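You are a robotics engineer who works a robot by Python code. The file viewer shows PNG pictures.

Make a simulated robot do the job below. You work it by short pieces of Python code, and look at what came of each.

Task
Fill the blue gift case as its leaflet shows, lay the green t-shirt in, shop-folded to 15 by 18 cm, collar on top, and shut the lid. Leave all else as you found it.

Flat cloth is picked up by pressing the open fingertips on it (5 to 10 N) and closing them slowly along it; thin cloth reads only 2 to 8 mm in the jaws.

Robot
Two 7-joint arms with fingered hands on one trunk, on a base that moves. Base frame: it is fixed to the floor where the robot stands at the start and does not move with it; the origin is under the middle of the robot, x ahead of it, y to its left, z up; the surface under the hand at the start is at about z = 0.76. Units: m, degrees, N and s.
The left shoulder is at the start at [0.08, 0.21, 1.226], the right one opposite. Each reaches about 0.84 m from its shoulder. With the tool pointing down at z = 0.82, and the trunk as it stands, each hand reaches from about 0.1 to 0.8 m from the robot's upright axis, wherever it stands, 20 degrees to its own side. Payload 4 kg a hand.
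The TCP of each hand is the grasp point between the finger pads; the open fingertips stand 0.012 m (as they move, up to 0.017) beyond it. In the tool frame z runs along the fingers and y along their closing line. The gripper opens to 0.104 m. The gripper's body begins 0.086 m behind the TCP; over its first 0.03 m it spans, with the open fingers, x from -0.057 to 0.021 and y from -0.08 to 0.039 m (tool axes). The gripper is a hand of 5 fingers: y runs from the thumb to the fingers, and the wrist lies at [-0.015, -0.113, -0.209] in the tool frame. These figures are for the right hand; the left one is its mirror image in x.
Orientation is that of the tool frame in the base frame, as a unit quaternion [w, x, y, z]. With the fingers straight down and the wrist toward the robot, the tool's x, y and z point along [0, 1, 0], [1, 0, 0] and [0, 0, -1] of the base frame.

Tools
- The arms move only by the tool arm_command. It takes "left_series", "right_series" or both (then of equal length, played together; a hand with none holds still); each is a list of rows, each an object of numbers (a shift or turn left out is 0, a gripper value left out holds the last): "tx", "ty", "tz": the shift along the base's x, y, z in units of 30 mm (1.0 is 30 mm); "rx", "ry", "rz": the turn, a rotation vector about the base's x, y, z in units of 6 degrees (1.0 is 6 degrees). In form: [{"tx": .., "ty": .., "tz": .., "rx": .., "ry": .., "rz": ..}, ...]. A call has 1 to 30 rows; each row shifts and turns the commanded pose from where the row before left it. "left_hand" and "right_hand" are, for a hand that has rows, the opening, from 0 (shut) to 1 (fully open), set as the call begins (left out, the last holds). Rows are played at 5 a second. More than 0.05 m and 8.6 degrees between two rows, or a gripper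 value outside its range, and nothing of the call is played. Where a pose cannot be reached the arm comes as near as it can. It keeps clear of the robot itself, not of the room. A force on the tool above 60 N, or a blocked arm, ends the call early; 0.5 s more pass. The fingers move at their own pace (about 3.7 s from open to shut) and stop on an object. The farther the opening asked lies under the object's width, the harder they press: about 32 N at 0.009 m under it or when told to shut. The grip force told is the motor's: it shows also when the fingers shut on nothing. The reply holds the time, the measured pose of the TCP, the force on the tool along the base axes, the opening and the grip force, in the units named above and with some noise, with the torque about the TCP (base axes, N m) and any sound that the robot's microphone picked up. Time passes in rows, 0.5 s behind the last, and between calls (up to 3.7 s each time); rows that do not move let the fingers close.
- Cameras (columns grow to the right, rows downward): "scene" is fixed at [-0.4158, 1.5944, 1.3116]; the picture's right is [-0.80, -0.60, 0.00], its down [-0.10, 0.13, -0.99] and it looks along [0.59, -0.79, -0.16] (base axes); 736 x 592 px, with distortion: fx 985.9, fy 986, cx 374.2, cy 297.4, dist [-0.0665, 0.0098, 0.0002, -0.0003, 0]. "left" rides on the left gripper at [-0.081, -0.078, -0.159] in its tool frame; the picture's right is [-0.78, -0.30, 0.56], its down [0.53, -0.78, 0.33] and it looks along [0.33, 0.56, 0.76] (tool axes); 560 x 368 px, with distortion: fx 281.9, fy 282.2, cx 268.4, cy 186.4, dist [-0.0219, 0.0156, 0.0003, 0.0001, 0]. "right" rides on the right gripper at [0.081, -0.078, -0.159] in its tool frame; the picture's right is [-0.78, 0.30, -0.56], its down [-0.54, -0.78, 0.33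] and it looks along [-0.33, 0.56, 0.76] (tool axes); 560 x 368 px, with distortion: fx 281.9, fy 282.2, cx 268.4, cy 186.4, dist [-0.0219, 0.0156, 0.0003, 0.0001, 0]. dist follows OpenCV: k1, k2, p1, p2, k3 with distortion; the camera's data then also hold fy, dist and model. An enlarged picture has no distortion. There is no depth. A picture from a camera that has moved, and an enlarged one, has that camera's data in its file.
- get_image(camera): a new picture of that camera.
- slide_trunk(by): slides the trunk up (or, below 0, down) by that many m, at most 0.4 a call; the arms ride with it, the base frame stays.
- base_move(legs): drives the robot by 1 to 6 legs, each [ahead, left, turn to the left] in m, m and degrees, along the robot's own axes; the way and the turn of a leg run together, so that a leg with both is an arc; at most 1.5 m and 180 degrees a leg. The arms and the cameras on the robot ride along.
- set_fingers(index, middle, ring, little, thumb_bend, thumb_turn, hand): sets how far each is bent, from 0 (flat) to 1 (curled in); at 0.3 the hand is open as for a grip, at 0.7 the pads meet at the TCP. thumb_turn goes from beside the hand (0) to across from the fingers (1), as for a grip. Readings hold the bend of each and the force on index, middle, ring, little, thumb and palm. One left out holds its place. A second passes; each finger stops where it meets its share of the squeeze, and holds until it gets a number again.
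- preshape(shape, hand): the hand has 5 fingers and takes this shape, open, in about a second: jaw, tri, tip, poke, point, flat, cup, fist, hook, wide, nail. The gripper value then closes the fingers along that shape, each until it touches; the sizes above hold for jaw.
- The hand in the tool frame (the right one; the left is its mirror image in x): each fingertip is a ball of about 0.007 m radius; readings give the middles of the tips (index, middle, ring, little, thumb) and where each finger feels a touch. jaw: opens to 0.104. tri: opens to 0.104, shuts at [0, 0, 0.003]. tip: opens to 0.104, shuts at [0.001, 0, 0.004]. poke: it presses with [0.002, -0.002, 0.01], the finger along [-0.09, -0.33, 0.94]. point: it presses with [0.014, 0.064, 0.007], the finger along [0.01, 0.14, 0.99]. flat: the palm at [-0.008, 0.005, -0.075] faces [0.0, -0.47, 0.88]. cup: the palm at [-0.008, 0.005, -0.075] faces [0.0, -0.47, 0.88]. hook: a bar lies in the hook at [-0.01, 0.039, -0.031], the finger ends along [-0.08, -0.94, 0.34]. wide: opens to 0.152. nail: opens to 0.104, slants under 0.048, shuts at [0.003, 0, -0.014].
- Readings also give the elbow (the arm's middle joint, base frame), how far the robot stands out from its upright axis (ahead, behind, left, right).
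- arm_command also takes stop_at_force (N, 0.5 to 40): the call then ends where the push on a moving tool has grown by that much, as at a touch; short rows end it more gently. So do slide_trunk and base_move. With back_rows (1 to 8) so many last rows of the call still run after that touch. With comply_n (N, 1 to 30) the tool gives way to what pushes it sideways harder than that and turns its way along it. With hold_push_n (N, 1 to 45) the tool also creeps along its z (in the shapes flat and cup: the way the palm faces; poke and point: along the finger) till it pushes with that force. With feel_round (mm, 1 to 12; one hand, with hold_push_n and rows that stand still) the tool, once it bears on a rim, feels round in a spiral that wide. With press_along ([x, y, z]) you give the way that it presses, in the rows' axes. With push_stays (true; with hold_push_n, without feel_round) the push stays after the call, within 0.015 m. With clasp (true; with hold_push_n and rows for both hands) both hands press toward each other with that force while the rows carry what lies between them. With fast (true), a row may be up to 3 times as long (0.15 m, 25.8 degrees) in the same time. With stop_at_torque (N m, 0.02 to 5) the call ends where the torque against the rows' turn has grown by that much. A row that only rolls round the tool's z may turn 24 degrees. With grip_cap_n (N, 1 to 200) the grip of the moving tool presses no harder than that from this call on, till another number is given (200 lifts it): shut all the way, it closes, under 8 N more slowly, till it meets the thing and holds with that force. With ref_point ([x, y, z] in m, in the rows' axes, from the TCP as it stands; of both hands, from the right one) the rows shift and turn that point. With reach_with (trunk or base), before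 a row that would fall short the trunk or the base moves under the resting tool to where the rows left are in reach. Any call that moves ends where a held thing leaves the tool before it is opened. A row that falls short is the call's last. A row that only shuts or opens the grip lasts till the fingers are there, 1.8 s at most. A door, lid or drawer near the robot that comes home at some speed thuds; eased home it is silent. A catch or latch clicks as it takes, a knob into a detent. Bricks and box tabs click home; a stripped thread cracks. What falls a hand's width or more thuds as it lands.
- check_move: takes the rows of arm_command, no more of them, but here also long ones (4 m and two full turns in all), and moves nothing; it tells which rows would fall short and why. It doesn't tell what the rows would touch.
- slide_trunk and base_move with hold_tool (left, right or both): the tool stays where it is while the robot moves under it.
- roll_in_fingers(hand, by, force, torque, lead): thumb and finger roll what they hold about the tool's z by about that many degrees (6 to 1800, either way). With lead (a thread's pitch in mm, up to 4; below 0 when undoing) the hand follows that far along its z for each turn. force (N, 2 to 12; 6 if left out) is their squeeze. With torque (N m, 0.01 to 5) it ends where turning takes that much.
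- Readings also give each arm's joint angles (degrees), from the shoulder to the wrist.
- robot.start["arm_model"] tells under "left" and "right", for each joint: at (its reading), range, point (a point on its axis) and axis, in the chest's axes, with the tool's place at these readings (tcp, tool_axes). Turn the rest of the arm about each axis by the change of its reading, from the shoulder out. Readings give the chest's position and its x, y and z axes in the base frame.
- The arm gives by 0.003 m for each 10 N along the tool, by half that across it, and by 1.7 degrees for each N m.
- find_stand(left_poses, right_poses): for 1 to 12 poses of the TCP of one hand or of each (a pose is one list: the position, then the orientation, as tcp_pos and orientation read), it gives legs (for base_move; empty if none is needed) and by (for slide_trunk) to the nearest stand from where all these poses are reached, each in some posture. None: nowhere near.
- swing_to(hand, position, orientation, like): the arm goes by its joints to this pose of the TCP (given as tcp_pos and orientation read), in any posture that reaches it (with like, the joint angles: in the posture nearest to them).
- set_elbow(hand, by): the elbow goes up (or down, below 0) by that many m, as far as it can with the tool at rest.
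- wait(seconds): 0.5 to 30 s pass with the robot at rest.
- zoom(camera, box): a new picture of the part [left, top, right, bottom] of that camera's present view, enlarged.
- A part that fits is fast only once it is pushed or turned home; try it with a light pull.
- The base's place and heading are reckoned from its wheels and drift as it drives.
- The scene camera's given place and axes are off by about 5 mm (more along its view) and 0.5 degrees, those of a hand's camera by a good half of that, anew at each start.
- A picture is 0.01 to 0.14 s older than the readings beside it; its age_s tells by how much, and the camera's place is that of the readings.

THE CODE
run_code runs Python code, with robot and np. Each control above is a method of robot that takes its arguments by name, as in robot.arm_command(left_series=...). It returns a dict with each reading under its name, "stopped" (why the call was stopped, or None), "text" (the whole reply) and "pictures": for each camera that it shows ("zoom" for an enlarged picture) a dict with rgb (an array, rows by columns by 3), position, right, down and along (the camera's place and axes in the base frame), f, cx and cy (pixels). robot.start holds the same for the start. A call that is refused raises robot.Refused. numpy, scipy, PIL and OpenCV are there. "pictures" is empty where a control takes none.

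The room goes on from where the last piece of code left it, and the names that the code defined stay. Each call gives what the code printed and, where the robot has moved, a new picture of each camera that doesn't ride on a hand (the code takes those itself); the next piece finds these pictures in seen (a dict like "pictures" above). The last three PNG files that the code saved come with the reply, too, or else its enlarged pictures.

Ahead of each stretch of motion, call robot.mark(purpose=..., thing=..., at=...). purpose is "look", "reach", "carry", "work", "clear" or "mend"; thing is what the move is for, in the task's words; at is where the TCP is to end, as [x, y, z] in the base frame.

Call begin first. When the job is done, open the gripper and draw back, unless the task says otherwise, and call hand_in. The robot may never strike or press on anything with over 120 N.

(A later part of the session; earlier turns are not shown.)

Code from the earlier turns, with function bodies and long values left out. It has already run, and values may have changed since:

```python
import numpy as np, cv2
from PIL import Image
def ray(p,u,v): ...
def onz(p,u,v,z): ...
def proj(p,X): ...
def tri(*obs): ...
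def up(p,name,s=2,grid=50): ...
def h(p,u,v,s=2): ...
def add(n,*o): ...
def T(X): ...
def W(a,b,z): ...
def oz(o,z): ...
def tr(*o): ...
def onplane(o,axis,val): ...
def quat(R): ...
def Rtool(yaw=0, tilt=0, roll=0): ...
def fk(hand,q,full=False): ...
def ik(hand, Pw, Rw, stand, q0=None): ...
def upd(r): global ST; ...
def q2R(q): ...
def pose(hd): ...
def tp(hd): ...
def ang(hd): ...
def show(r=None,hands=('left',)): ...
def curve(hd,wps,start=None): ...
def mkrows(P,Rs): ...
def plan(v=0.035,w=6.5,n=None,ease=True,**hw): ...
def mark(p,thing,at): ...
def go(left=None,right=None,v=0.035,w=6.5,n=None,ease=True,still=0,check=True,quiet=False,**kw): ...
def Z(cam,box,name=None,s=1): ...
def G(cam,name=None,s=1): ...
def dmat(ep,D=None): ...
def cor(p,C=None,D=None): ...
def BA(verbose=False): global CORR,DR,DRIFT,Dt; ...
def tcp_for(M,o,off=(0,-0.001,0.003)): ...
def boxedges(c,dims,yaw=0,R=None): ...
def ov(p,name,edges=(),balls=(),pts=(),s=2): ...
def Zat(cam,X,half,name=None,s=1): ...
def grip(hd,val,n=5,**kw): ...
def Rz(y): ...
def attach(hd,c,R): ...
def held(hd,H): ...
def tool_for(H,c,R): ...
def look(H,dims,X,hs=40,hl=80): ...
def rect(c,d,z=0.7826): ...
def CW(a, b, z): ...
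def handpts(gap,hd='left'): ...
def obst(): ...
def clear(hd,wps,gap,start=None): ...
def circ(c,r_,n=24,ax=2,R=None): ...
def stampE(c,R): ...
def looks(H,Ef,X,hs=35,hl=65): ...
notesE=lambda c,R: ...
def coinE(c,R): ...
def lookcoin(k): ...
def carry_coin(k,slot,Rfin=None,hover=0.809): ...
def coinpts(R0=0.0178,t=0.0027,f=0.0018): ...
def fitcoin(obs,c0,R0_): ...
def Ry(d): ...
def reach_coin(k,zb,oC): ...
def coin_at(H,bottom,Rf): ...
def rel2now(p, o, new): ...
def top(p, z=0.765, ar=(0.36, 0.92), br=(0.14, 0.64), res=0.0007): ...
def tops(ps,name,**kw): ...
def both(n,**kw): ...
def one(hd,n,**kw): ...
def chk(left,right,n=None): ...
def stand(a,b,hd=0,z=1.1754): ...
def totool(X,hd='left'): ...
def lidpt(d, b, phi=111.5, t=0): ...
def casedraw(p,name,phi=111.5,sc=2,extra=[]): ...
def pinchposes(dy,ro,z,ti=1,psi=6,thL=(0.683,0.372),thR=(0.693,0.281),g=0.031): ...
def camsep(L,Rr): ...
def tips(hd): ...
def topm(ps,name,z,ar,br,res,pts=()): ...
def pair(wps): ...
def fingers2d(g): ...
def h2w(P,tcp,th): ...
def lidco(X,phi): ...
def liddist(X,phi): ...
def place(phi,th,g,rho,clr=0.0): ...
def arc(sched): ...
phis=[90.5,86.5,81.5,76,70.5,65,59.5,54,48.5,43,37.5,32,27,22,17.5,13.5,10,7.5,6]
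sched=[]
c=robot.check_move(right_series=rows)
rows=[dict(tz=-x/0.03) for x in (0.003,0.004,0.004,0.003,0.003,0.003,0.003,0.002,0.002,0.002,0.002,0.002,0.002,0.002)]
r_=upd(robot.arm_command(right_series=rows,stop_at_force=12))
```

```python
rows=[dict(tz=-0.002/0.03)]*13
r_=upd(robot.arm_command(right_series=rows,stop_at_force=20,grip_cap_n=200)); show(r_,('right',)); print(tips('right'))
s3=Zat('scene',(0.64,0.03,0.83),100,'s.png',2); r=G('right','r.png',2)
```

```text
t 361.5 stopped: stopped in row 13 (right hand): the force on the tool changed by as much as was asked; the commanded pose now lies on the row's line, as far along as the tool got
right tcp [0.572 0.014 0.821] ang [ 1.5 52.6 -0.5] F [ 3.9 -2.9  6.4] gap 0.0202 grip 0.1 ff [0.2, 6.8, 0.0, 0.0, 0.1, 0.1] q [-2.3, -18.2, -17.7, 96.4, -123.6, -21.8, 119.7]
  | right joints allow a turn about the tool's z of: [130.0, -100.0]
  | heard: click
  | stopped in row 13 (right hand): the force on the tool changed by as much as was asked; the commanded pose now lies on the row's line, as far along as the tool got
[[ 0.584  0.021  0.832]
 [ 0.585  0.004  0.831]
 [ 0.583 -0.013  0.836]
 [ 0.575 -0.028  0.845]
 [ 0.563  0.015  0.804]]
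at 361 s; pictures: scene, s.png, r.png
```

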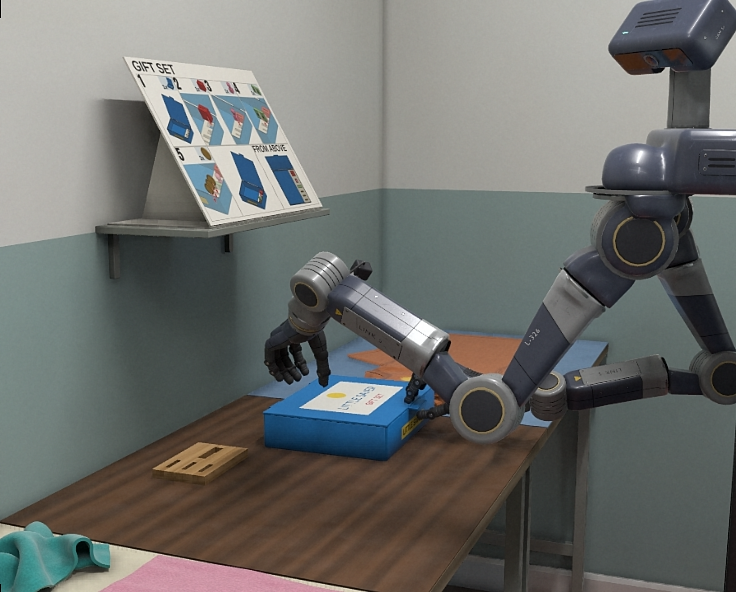

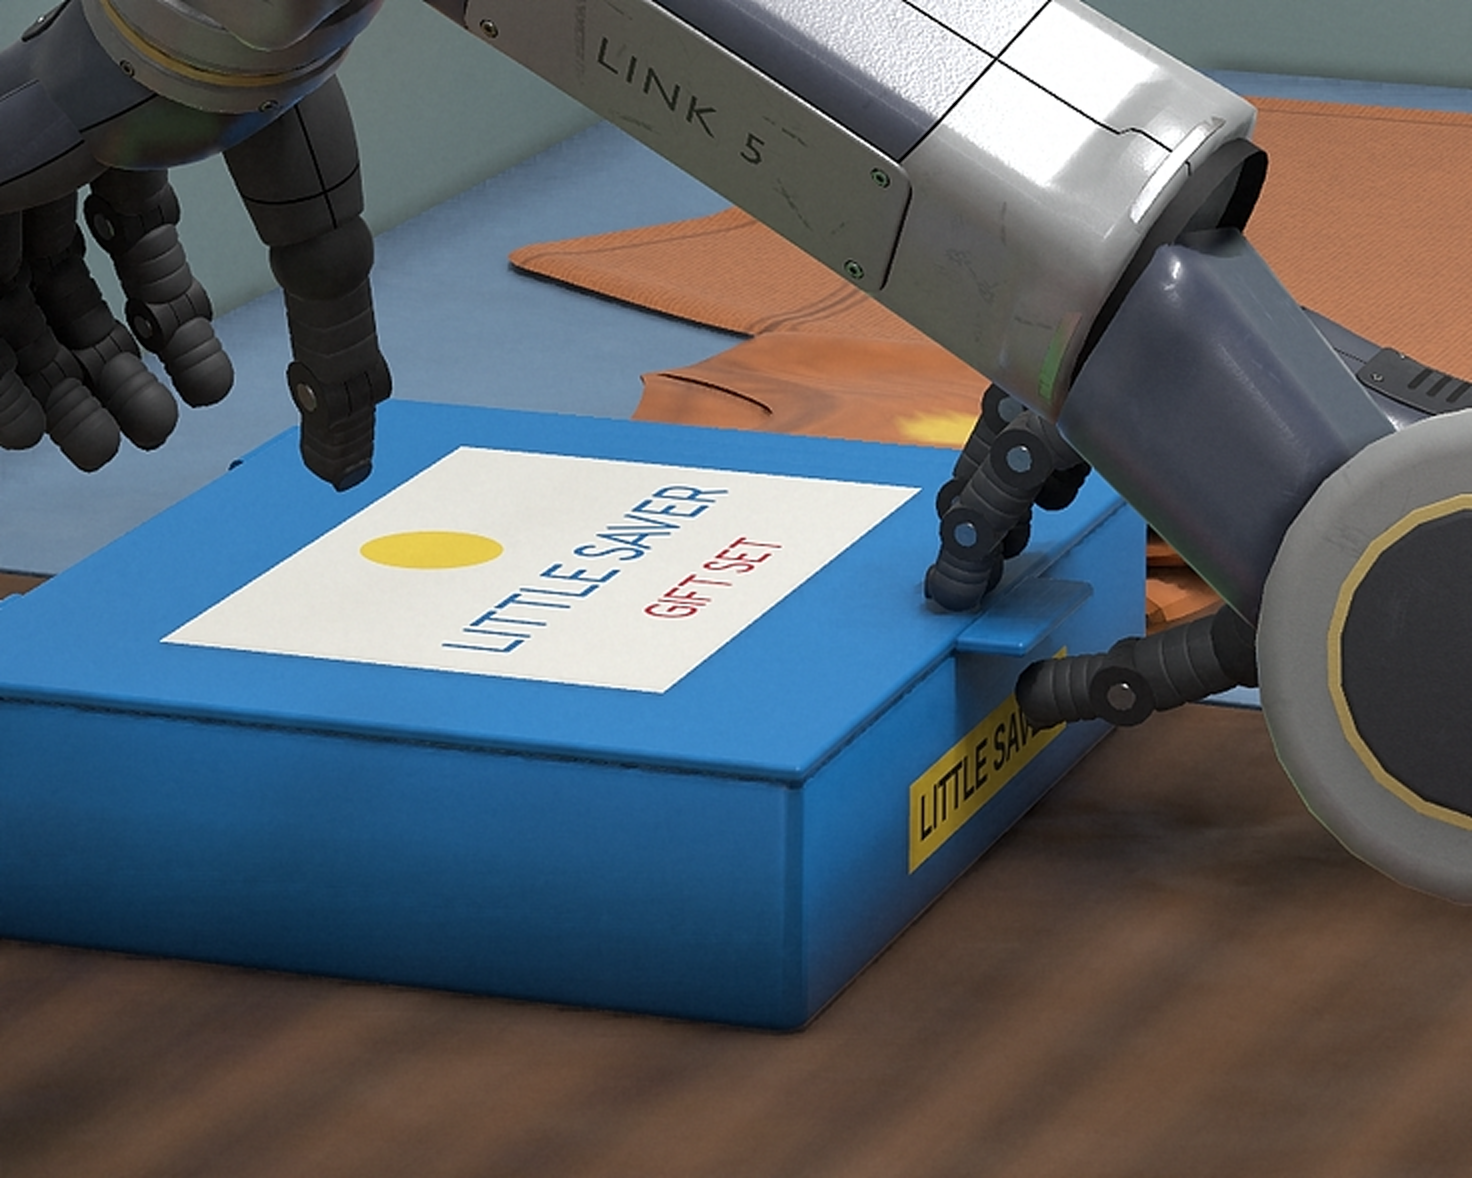

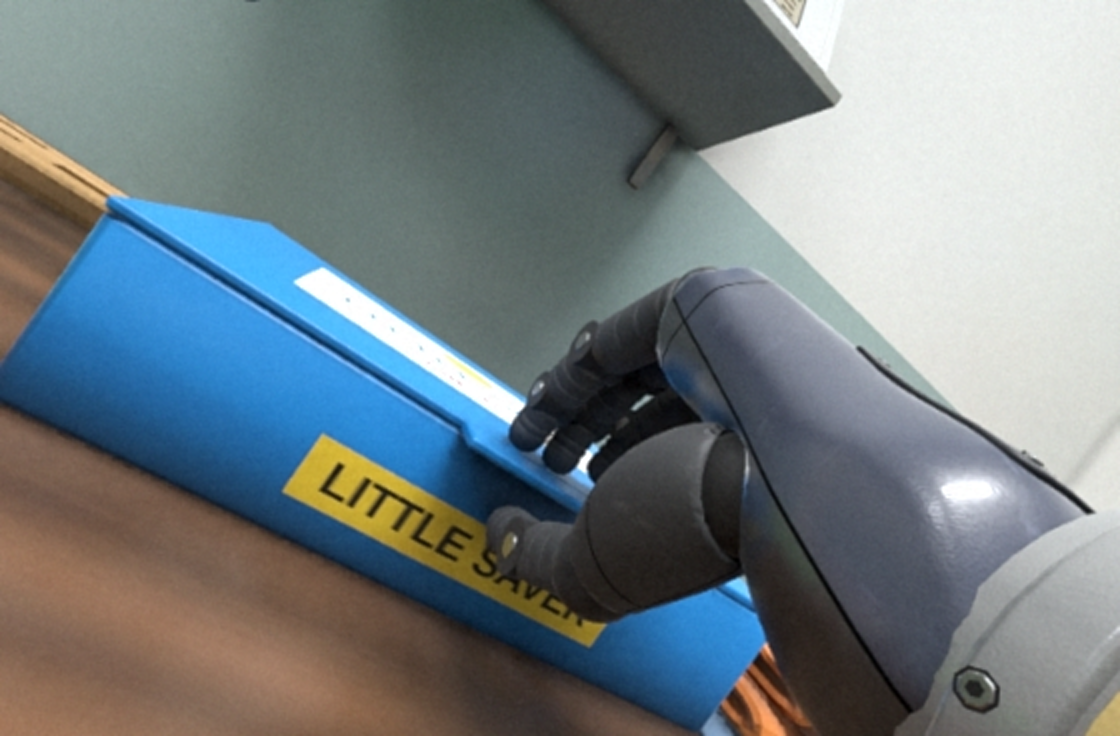

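```python
mark('clear','lid',(0.50,-0.05,0.92))
r_=go(right=[((0.560,0.014,0.826),(1.5,51,0)),((0.528,0.005,0.845),(2,42,0)),((0.50,-0.05,0.92),(4,22,2))],
      left=[((0.672,0.23,0.918),(-24,6,-21)),((0.64,0.25,0.925),(-21,10,-18)),((0.54,0.29,0.94),(-14,18,-10))],v=0.02,w=4.5,right_hand=0.8,left_hand=0.8)
s3=Zat('scene',(0.68,0.03,0.81),100,'s.png',2); r=G('right','r.png',2); l=G('left','l.png',2)
```

```text
t 364.6 stopped: None
left tcp [0.54 0.29 0.94] ang [-14.   17.8 -10.1] F [ 0.5 -2.1 -1.5] gap 0.0835 grip 0.1 ff [0.1, 0.1, 0.1, 0.0, 0.0, 0.1] q [26.5, 8.9, -12.8, 125.7, 31.6, -85.0, -13.0]
right tcp [ 0.499 -0.05   0.916] ang [ 3.9 21.3  2.3] F [ 2.6 -2.7  0. ] gap 0.0823 grip 0.2 ff [0.0, 0.0, 0.1, 0.0, 0.1, 0.0] q [-20.9, -13.3, 15.3, 136.4, 2.1, -65.2, 4.5]
  | left joints allow a turn about the tool's z of: [210.0, -70.0]
  | right joints allow a turn about the tool's z of: [80.0, -80.0]
at 365 s; pictures: scene, s.png, r.png, l.png
```

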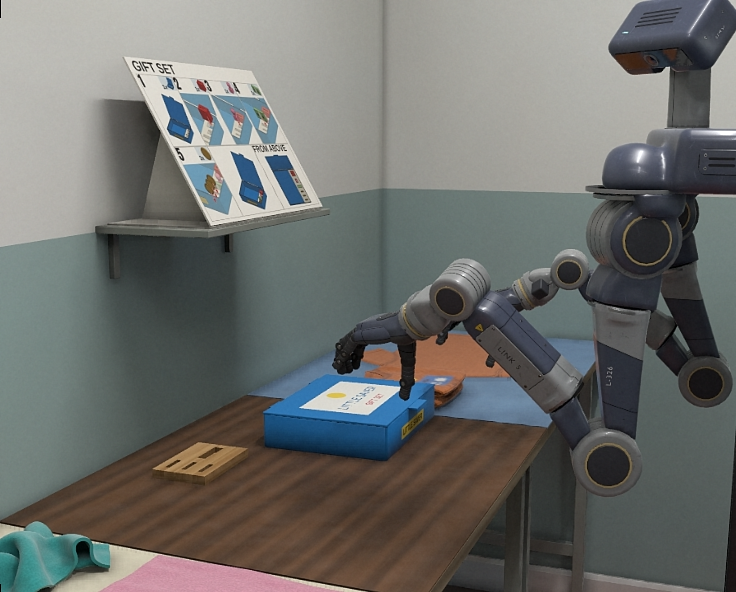

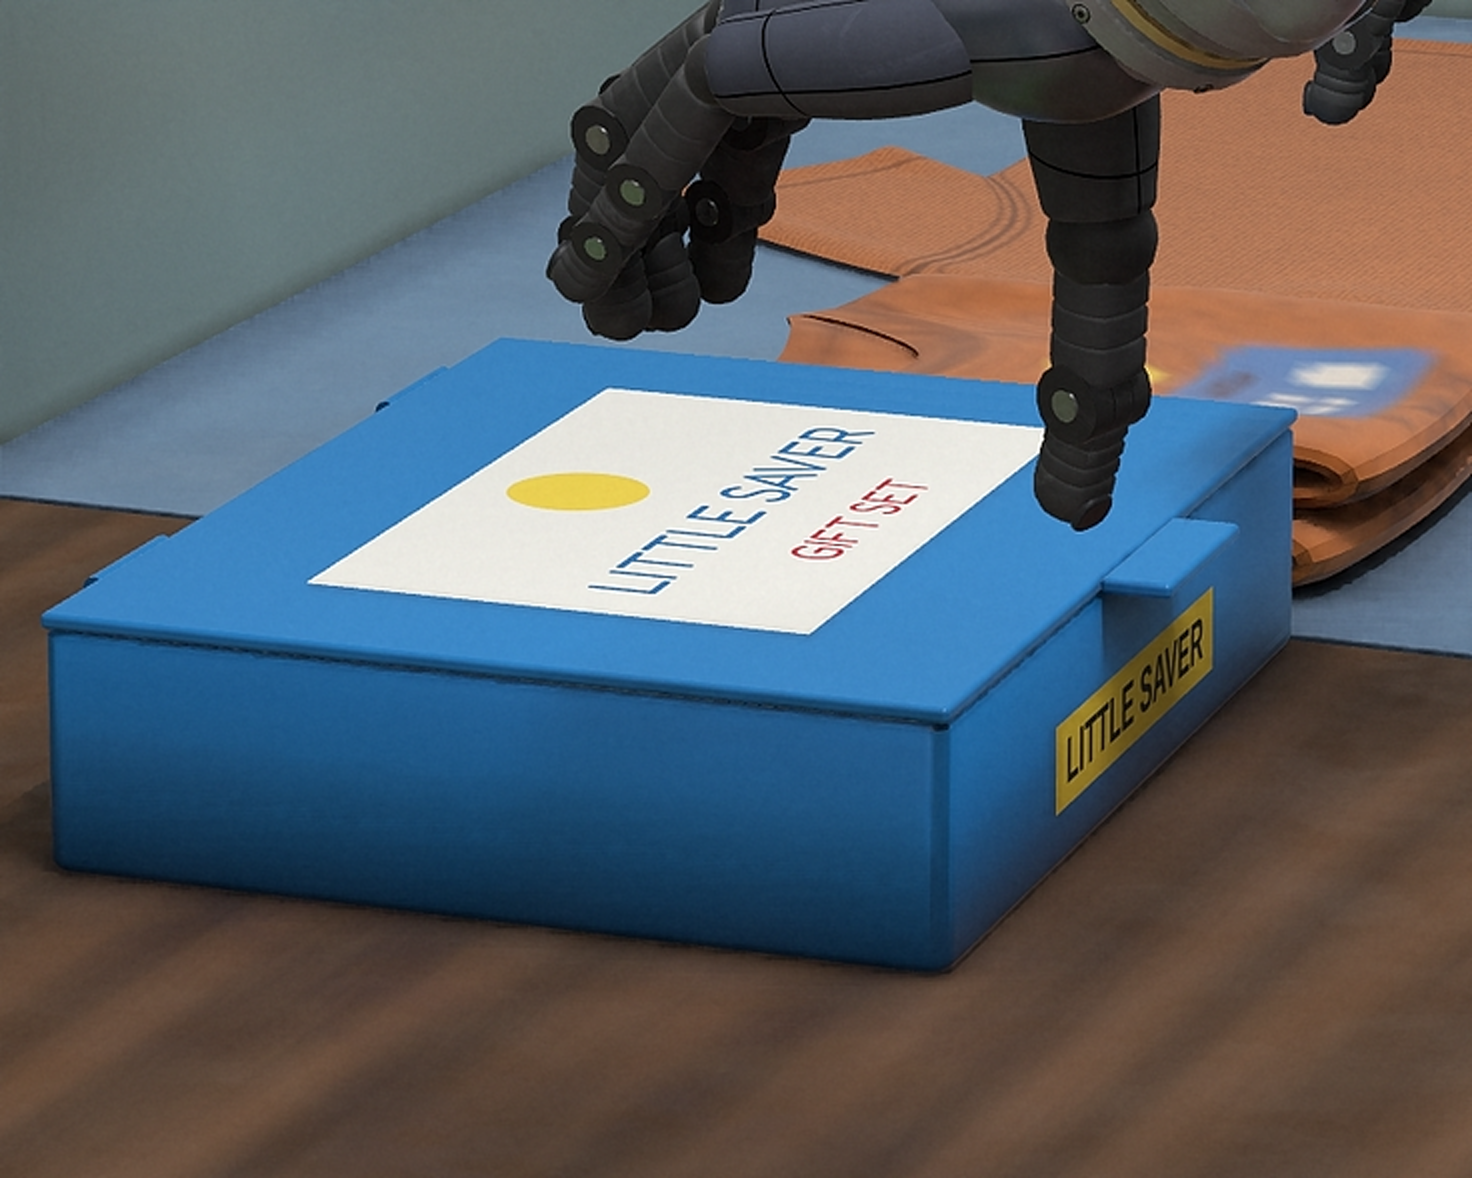

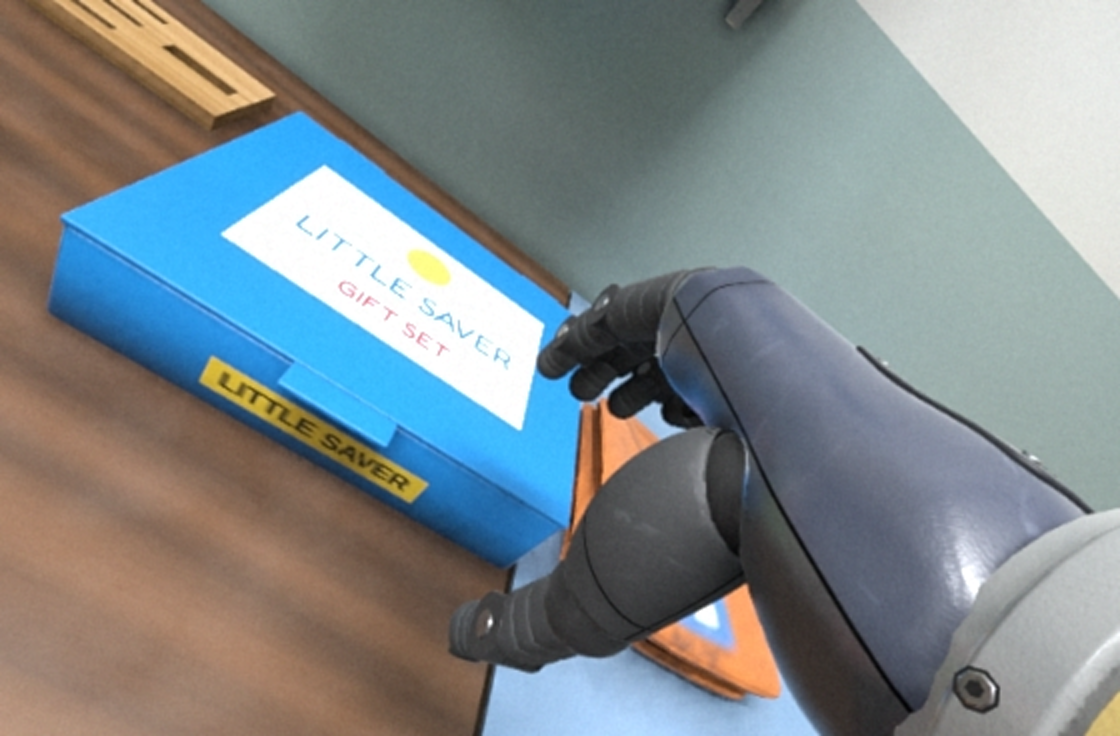

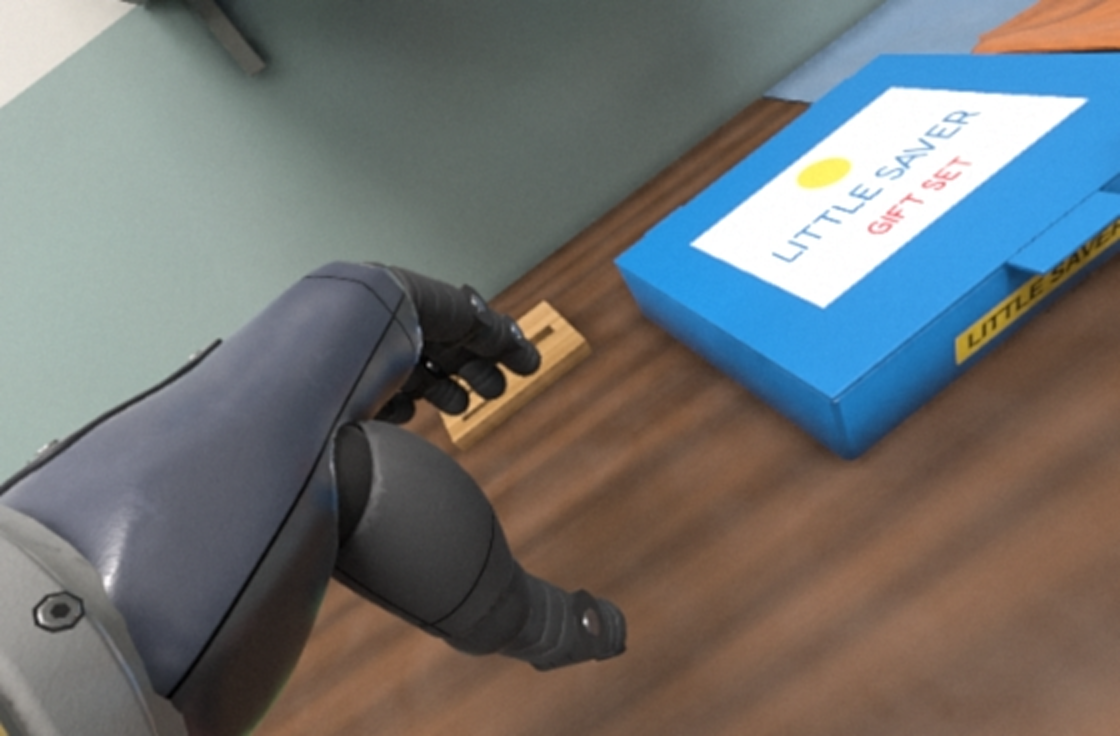

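```python
s0=robot.start['pictures']['scene']['rgb']; s1=G('scene')['rgb']
Image.fromarray(np.concatenate([s0,s1],1)).save('cmp.png')
print(tips('left').round(3)); print(tips('right').round(3))
```

```text
[[0.584 0.271 0.952]
 [0.59  0.288 0.949]
 [0.593 0.304 0.95 ]
 [0.593 0.322 0.962]
 [0.494 0.3   0.922]]
[[ 0.545 -0.042  0.93 ]
 [ 0.546 -0.058  0.93 ]
 [ 0.547 -0.076  0.933]
 [ 0.543 -0.091  0.946]
 [ 0.454 -0.053  0.895]]
at 365 s; pictures: cmp.png
```

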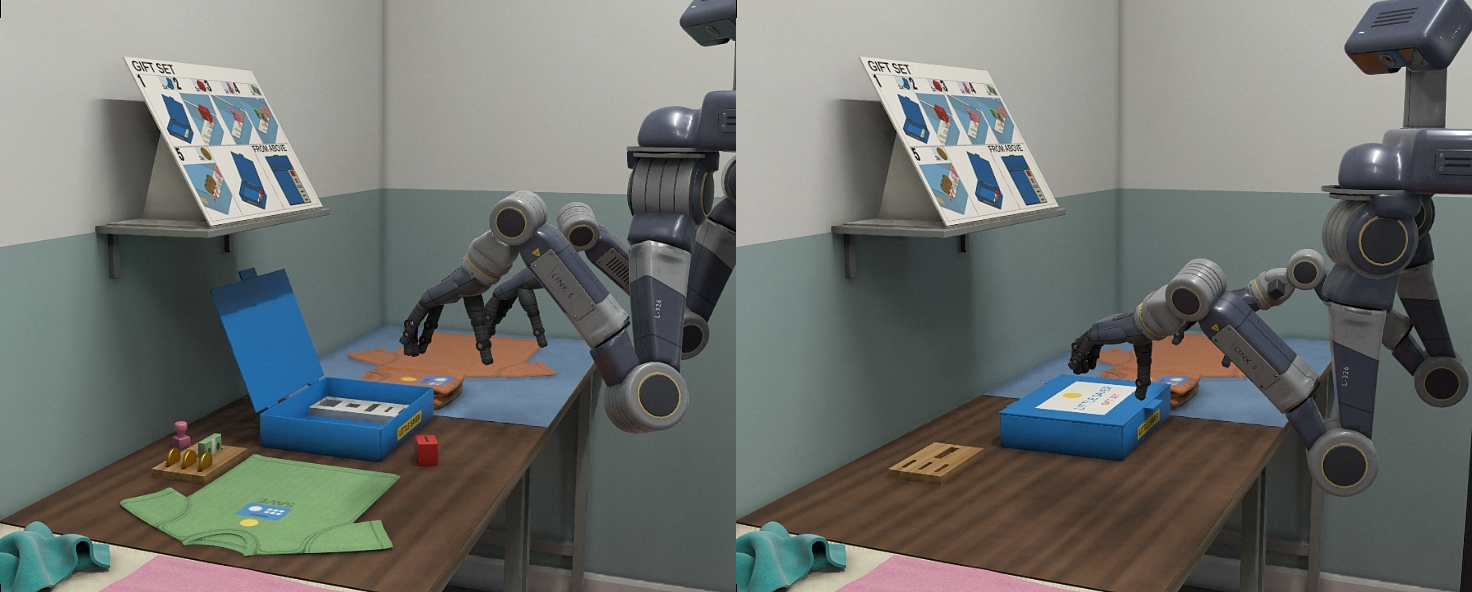

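Request:
hand_in()

```text
Handed in.
```

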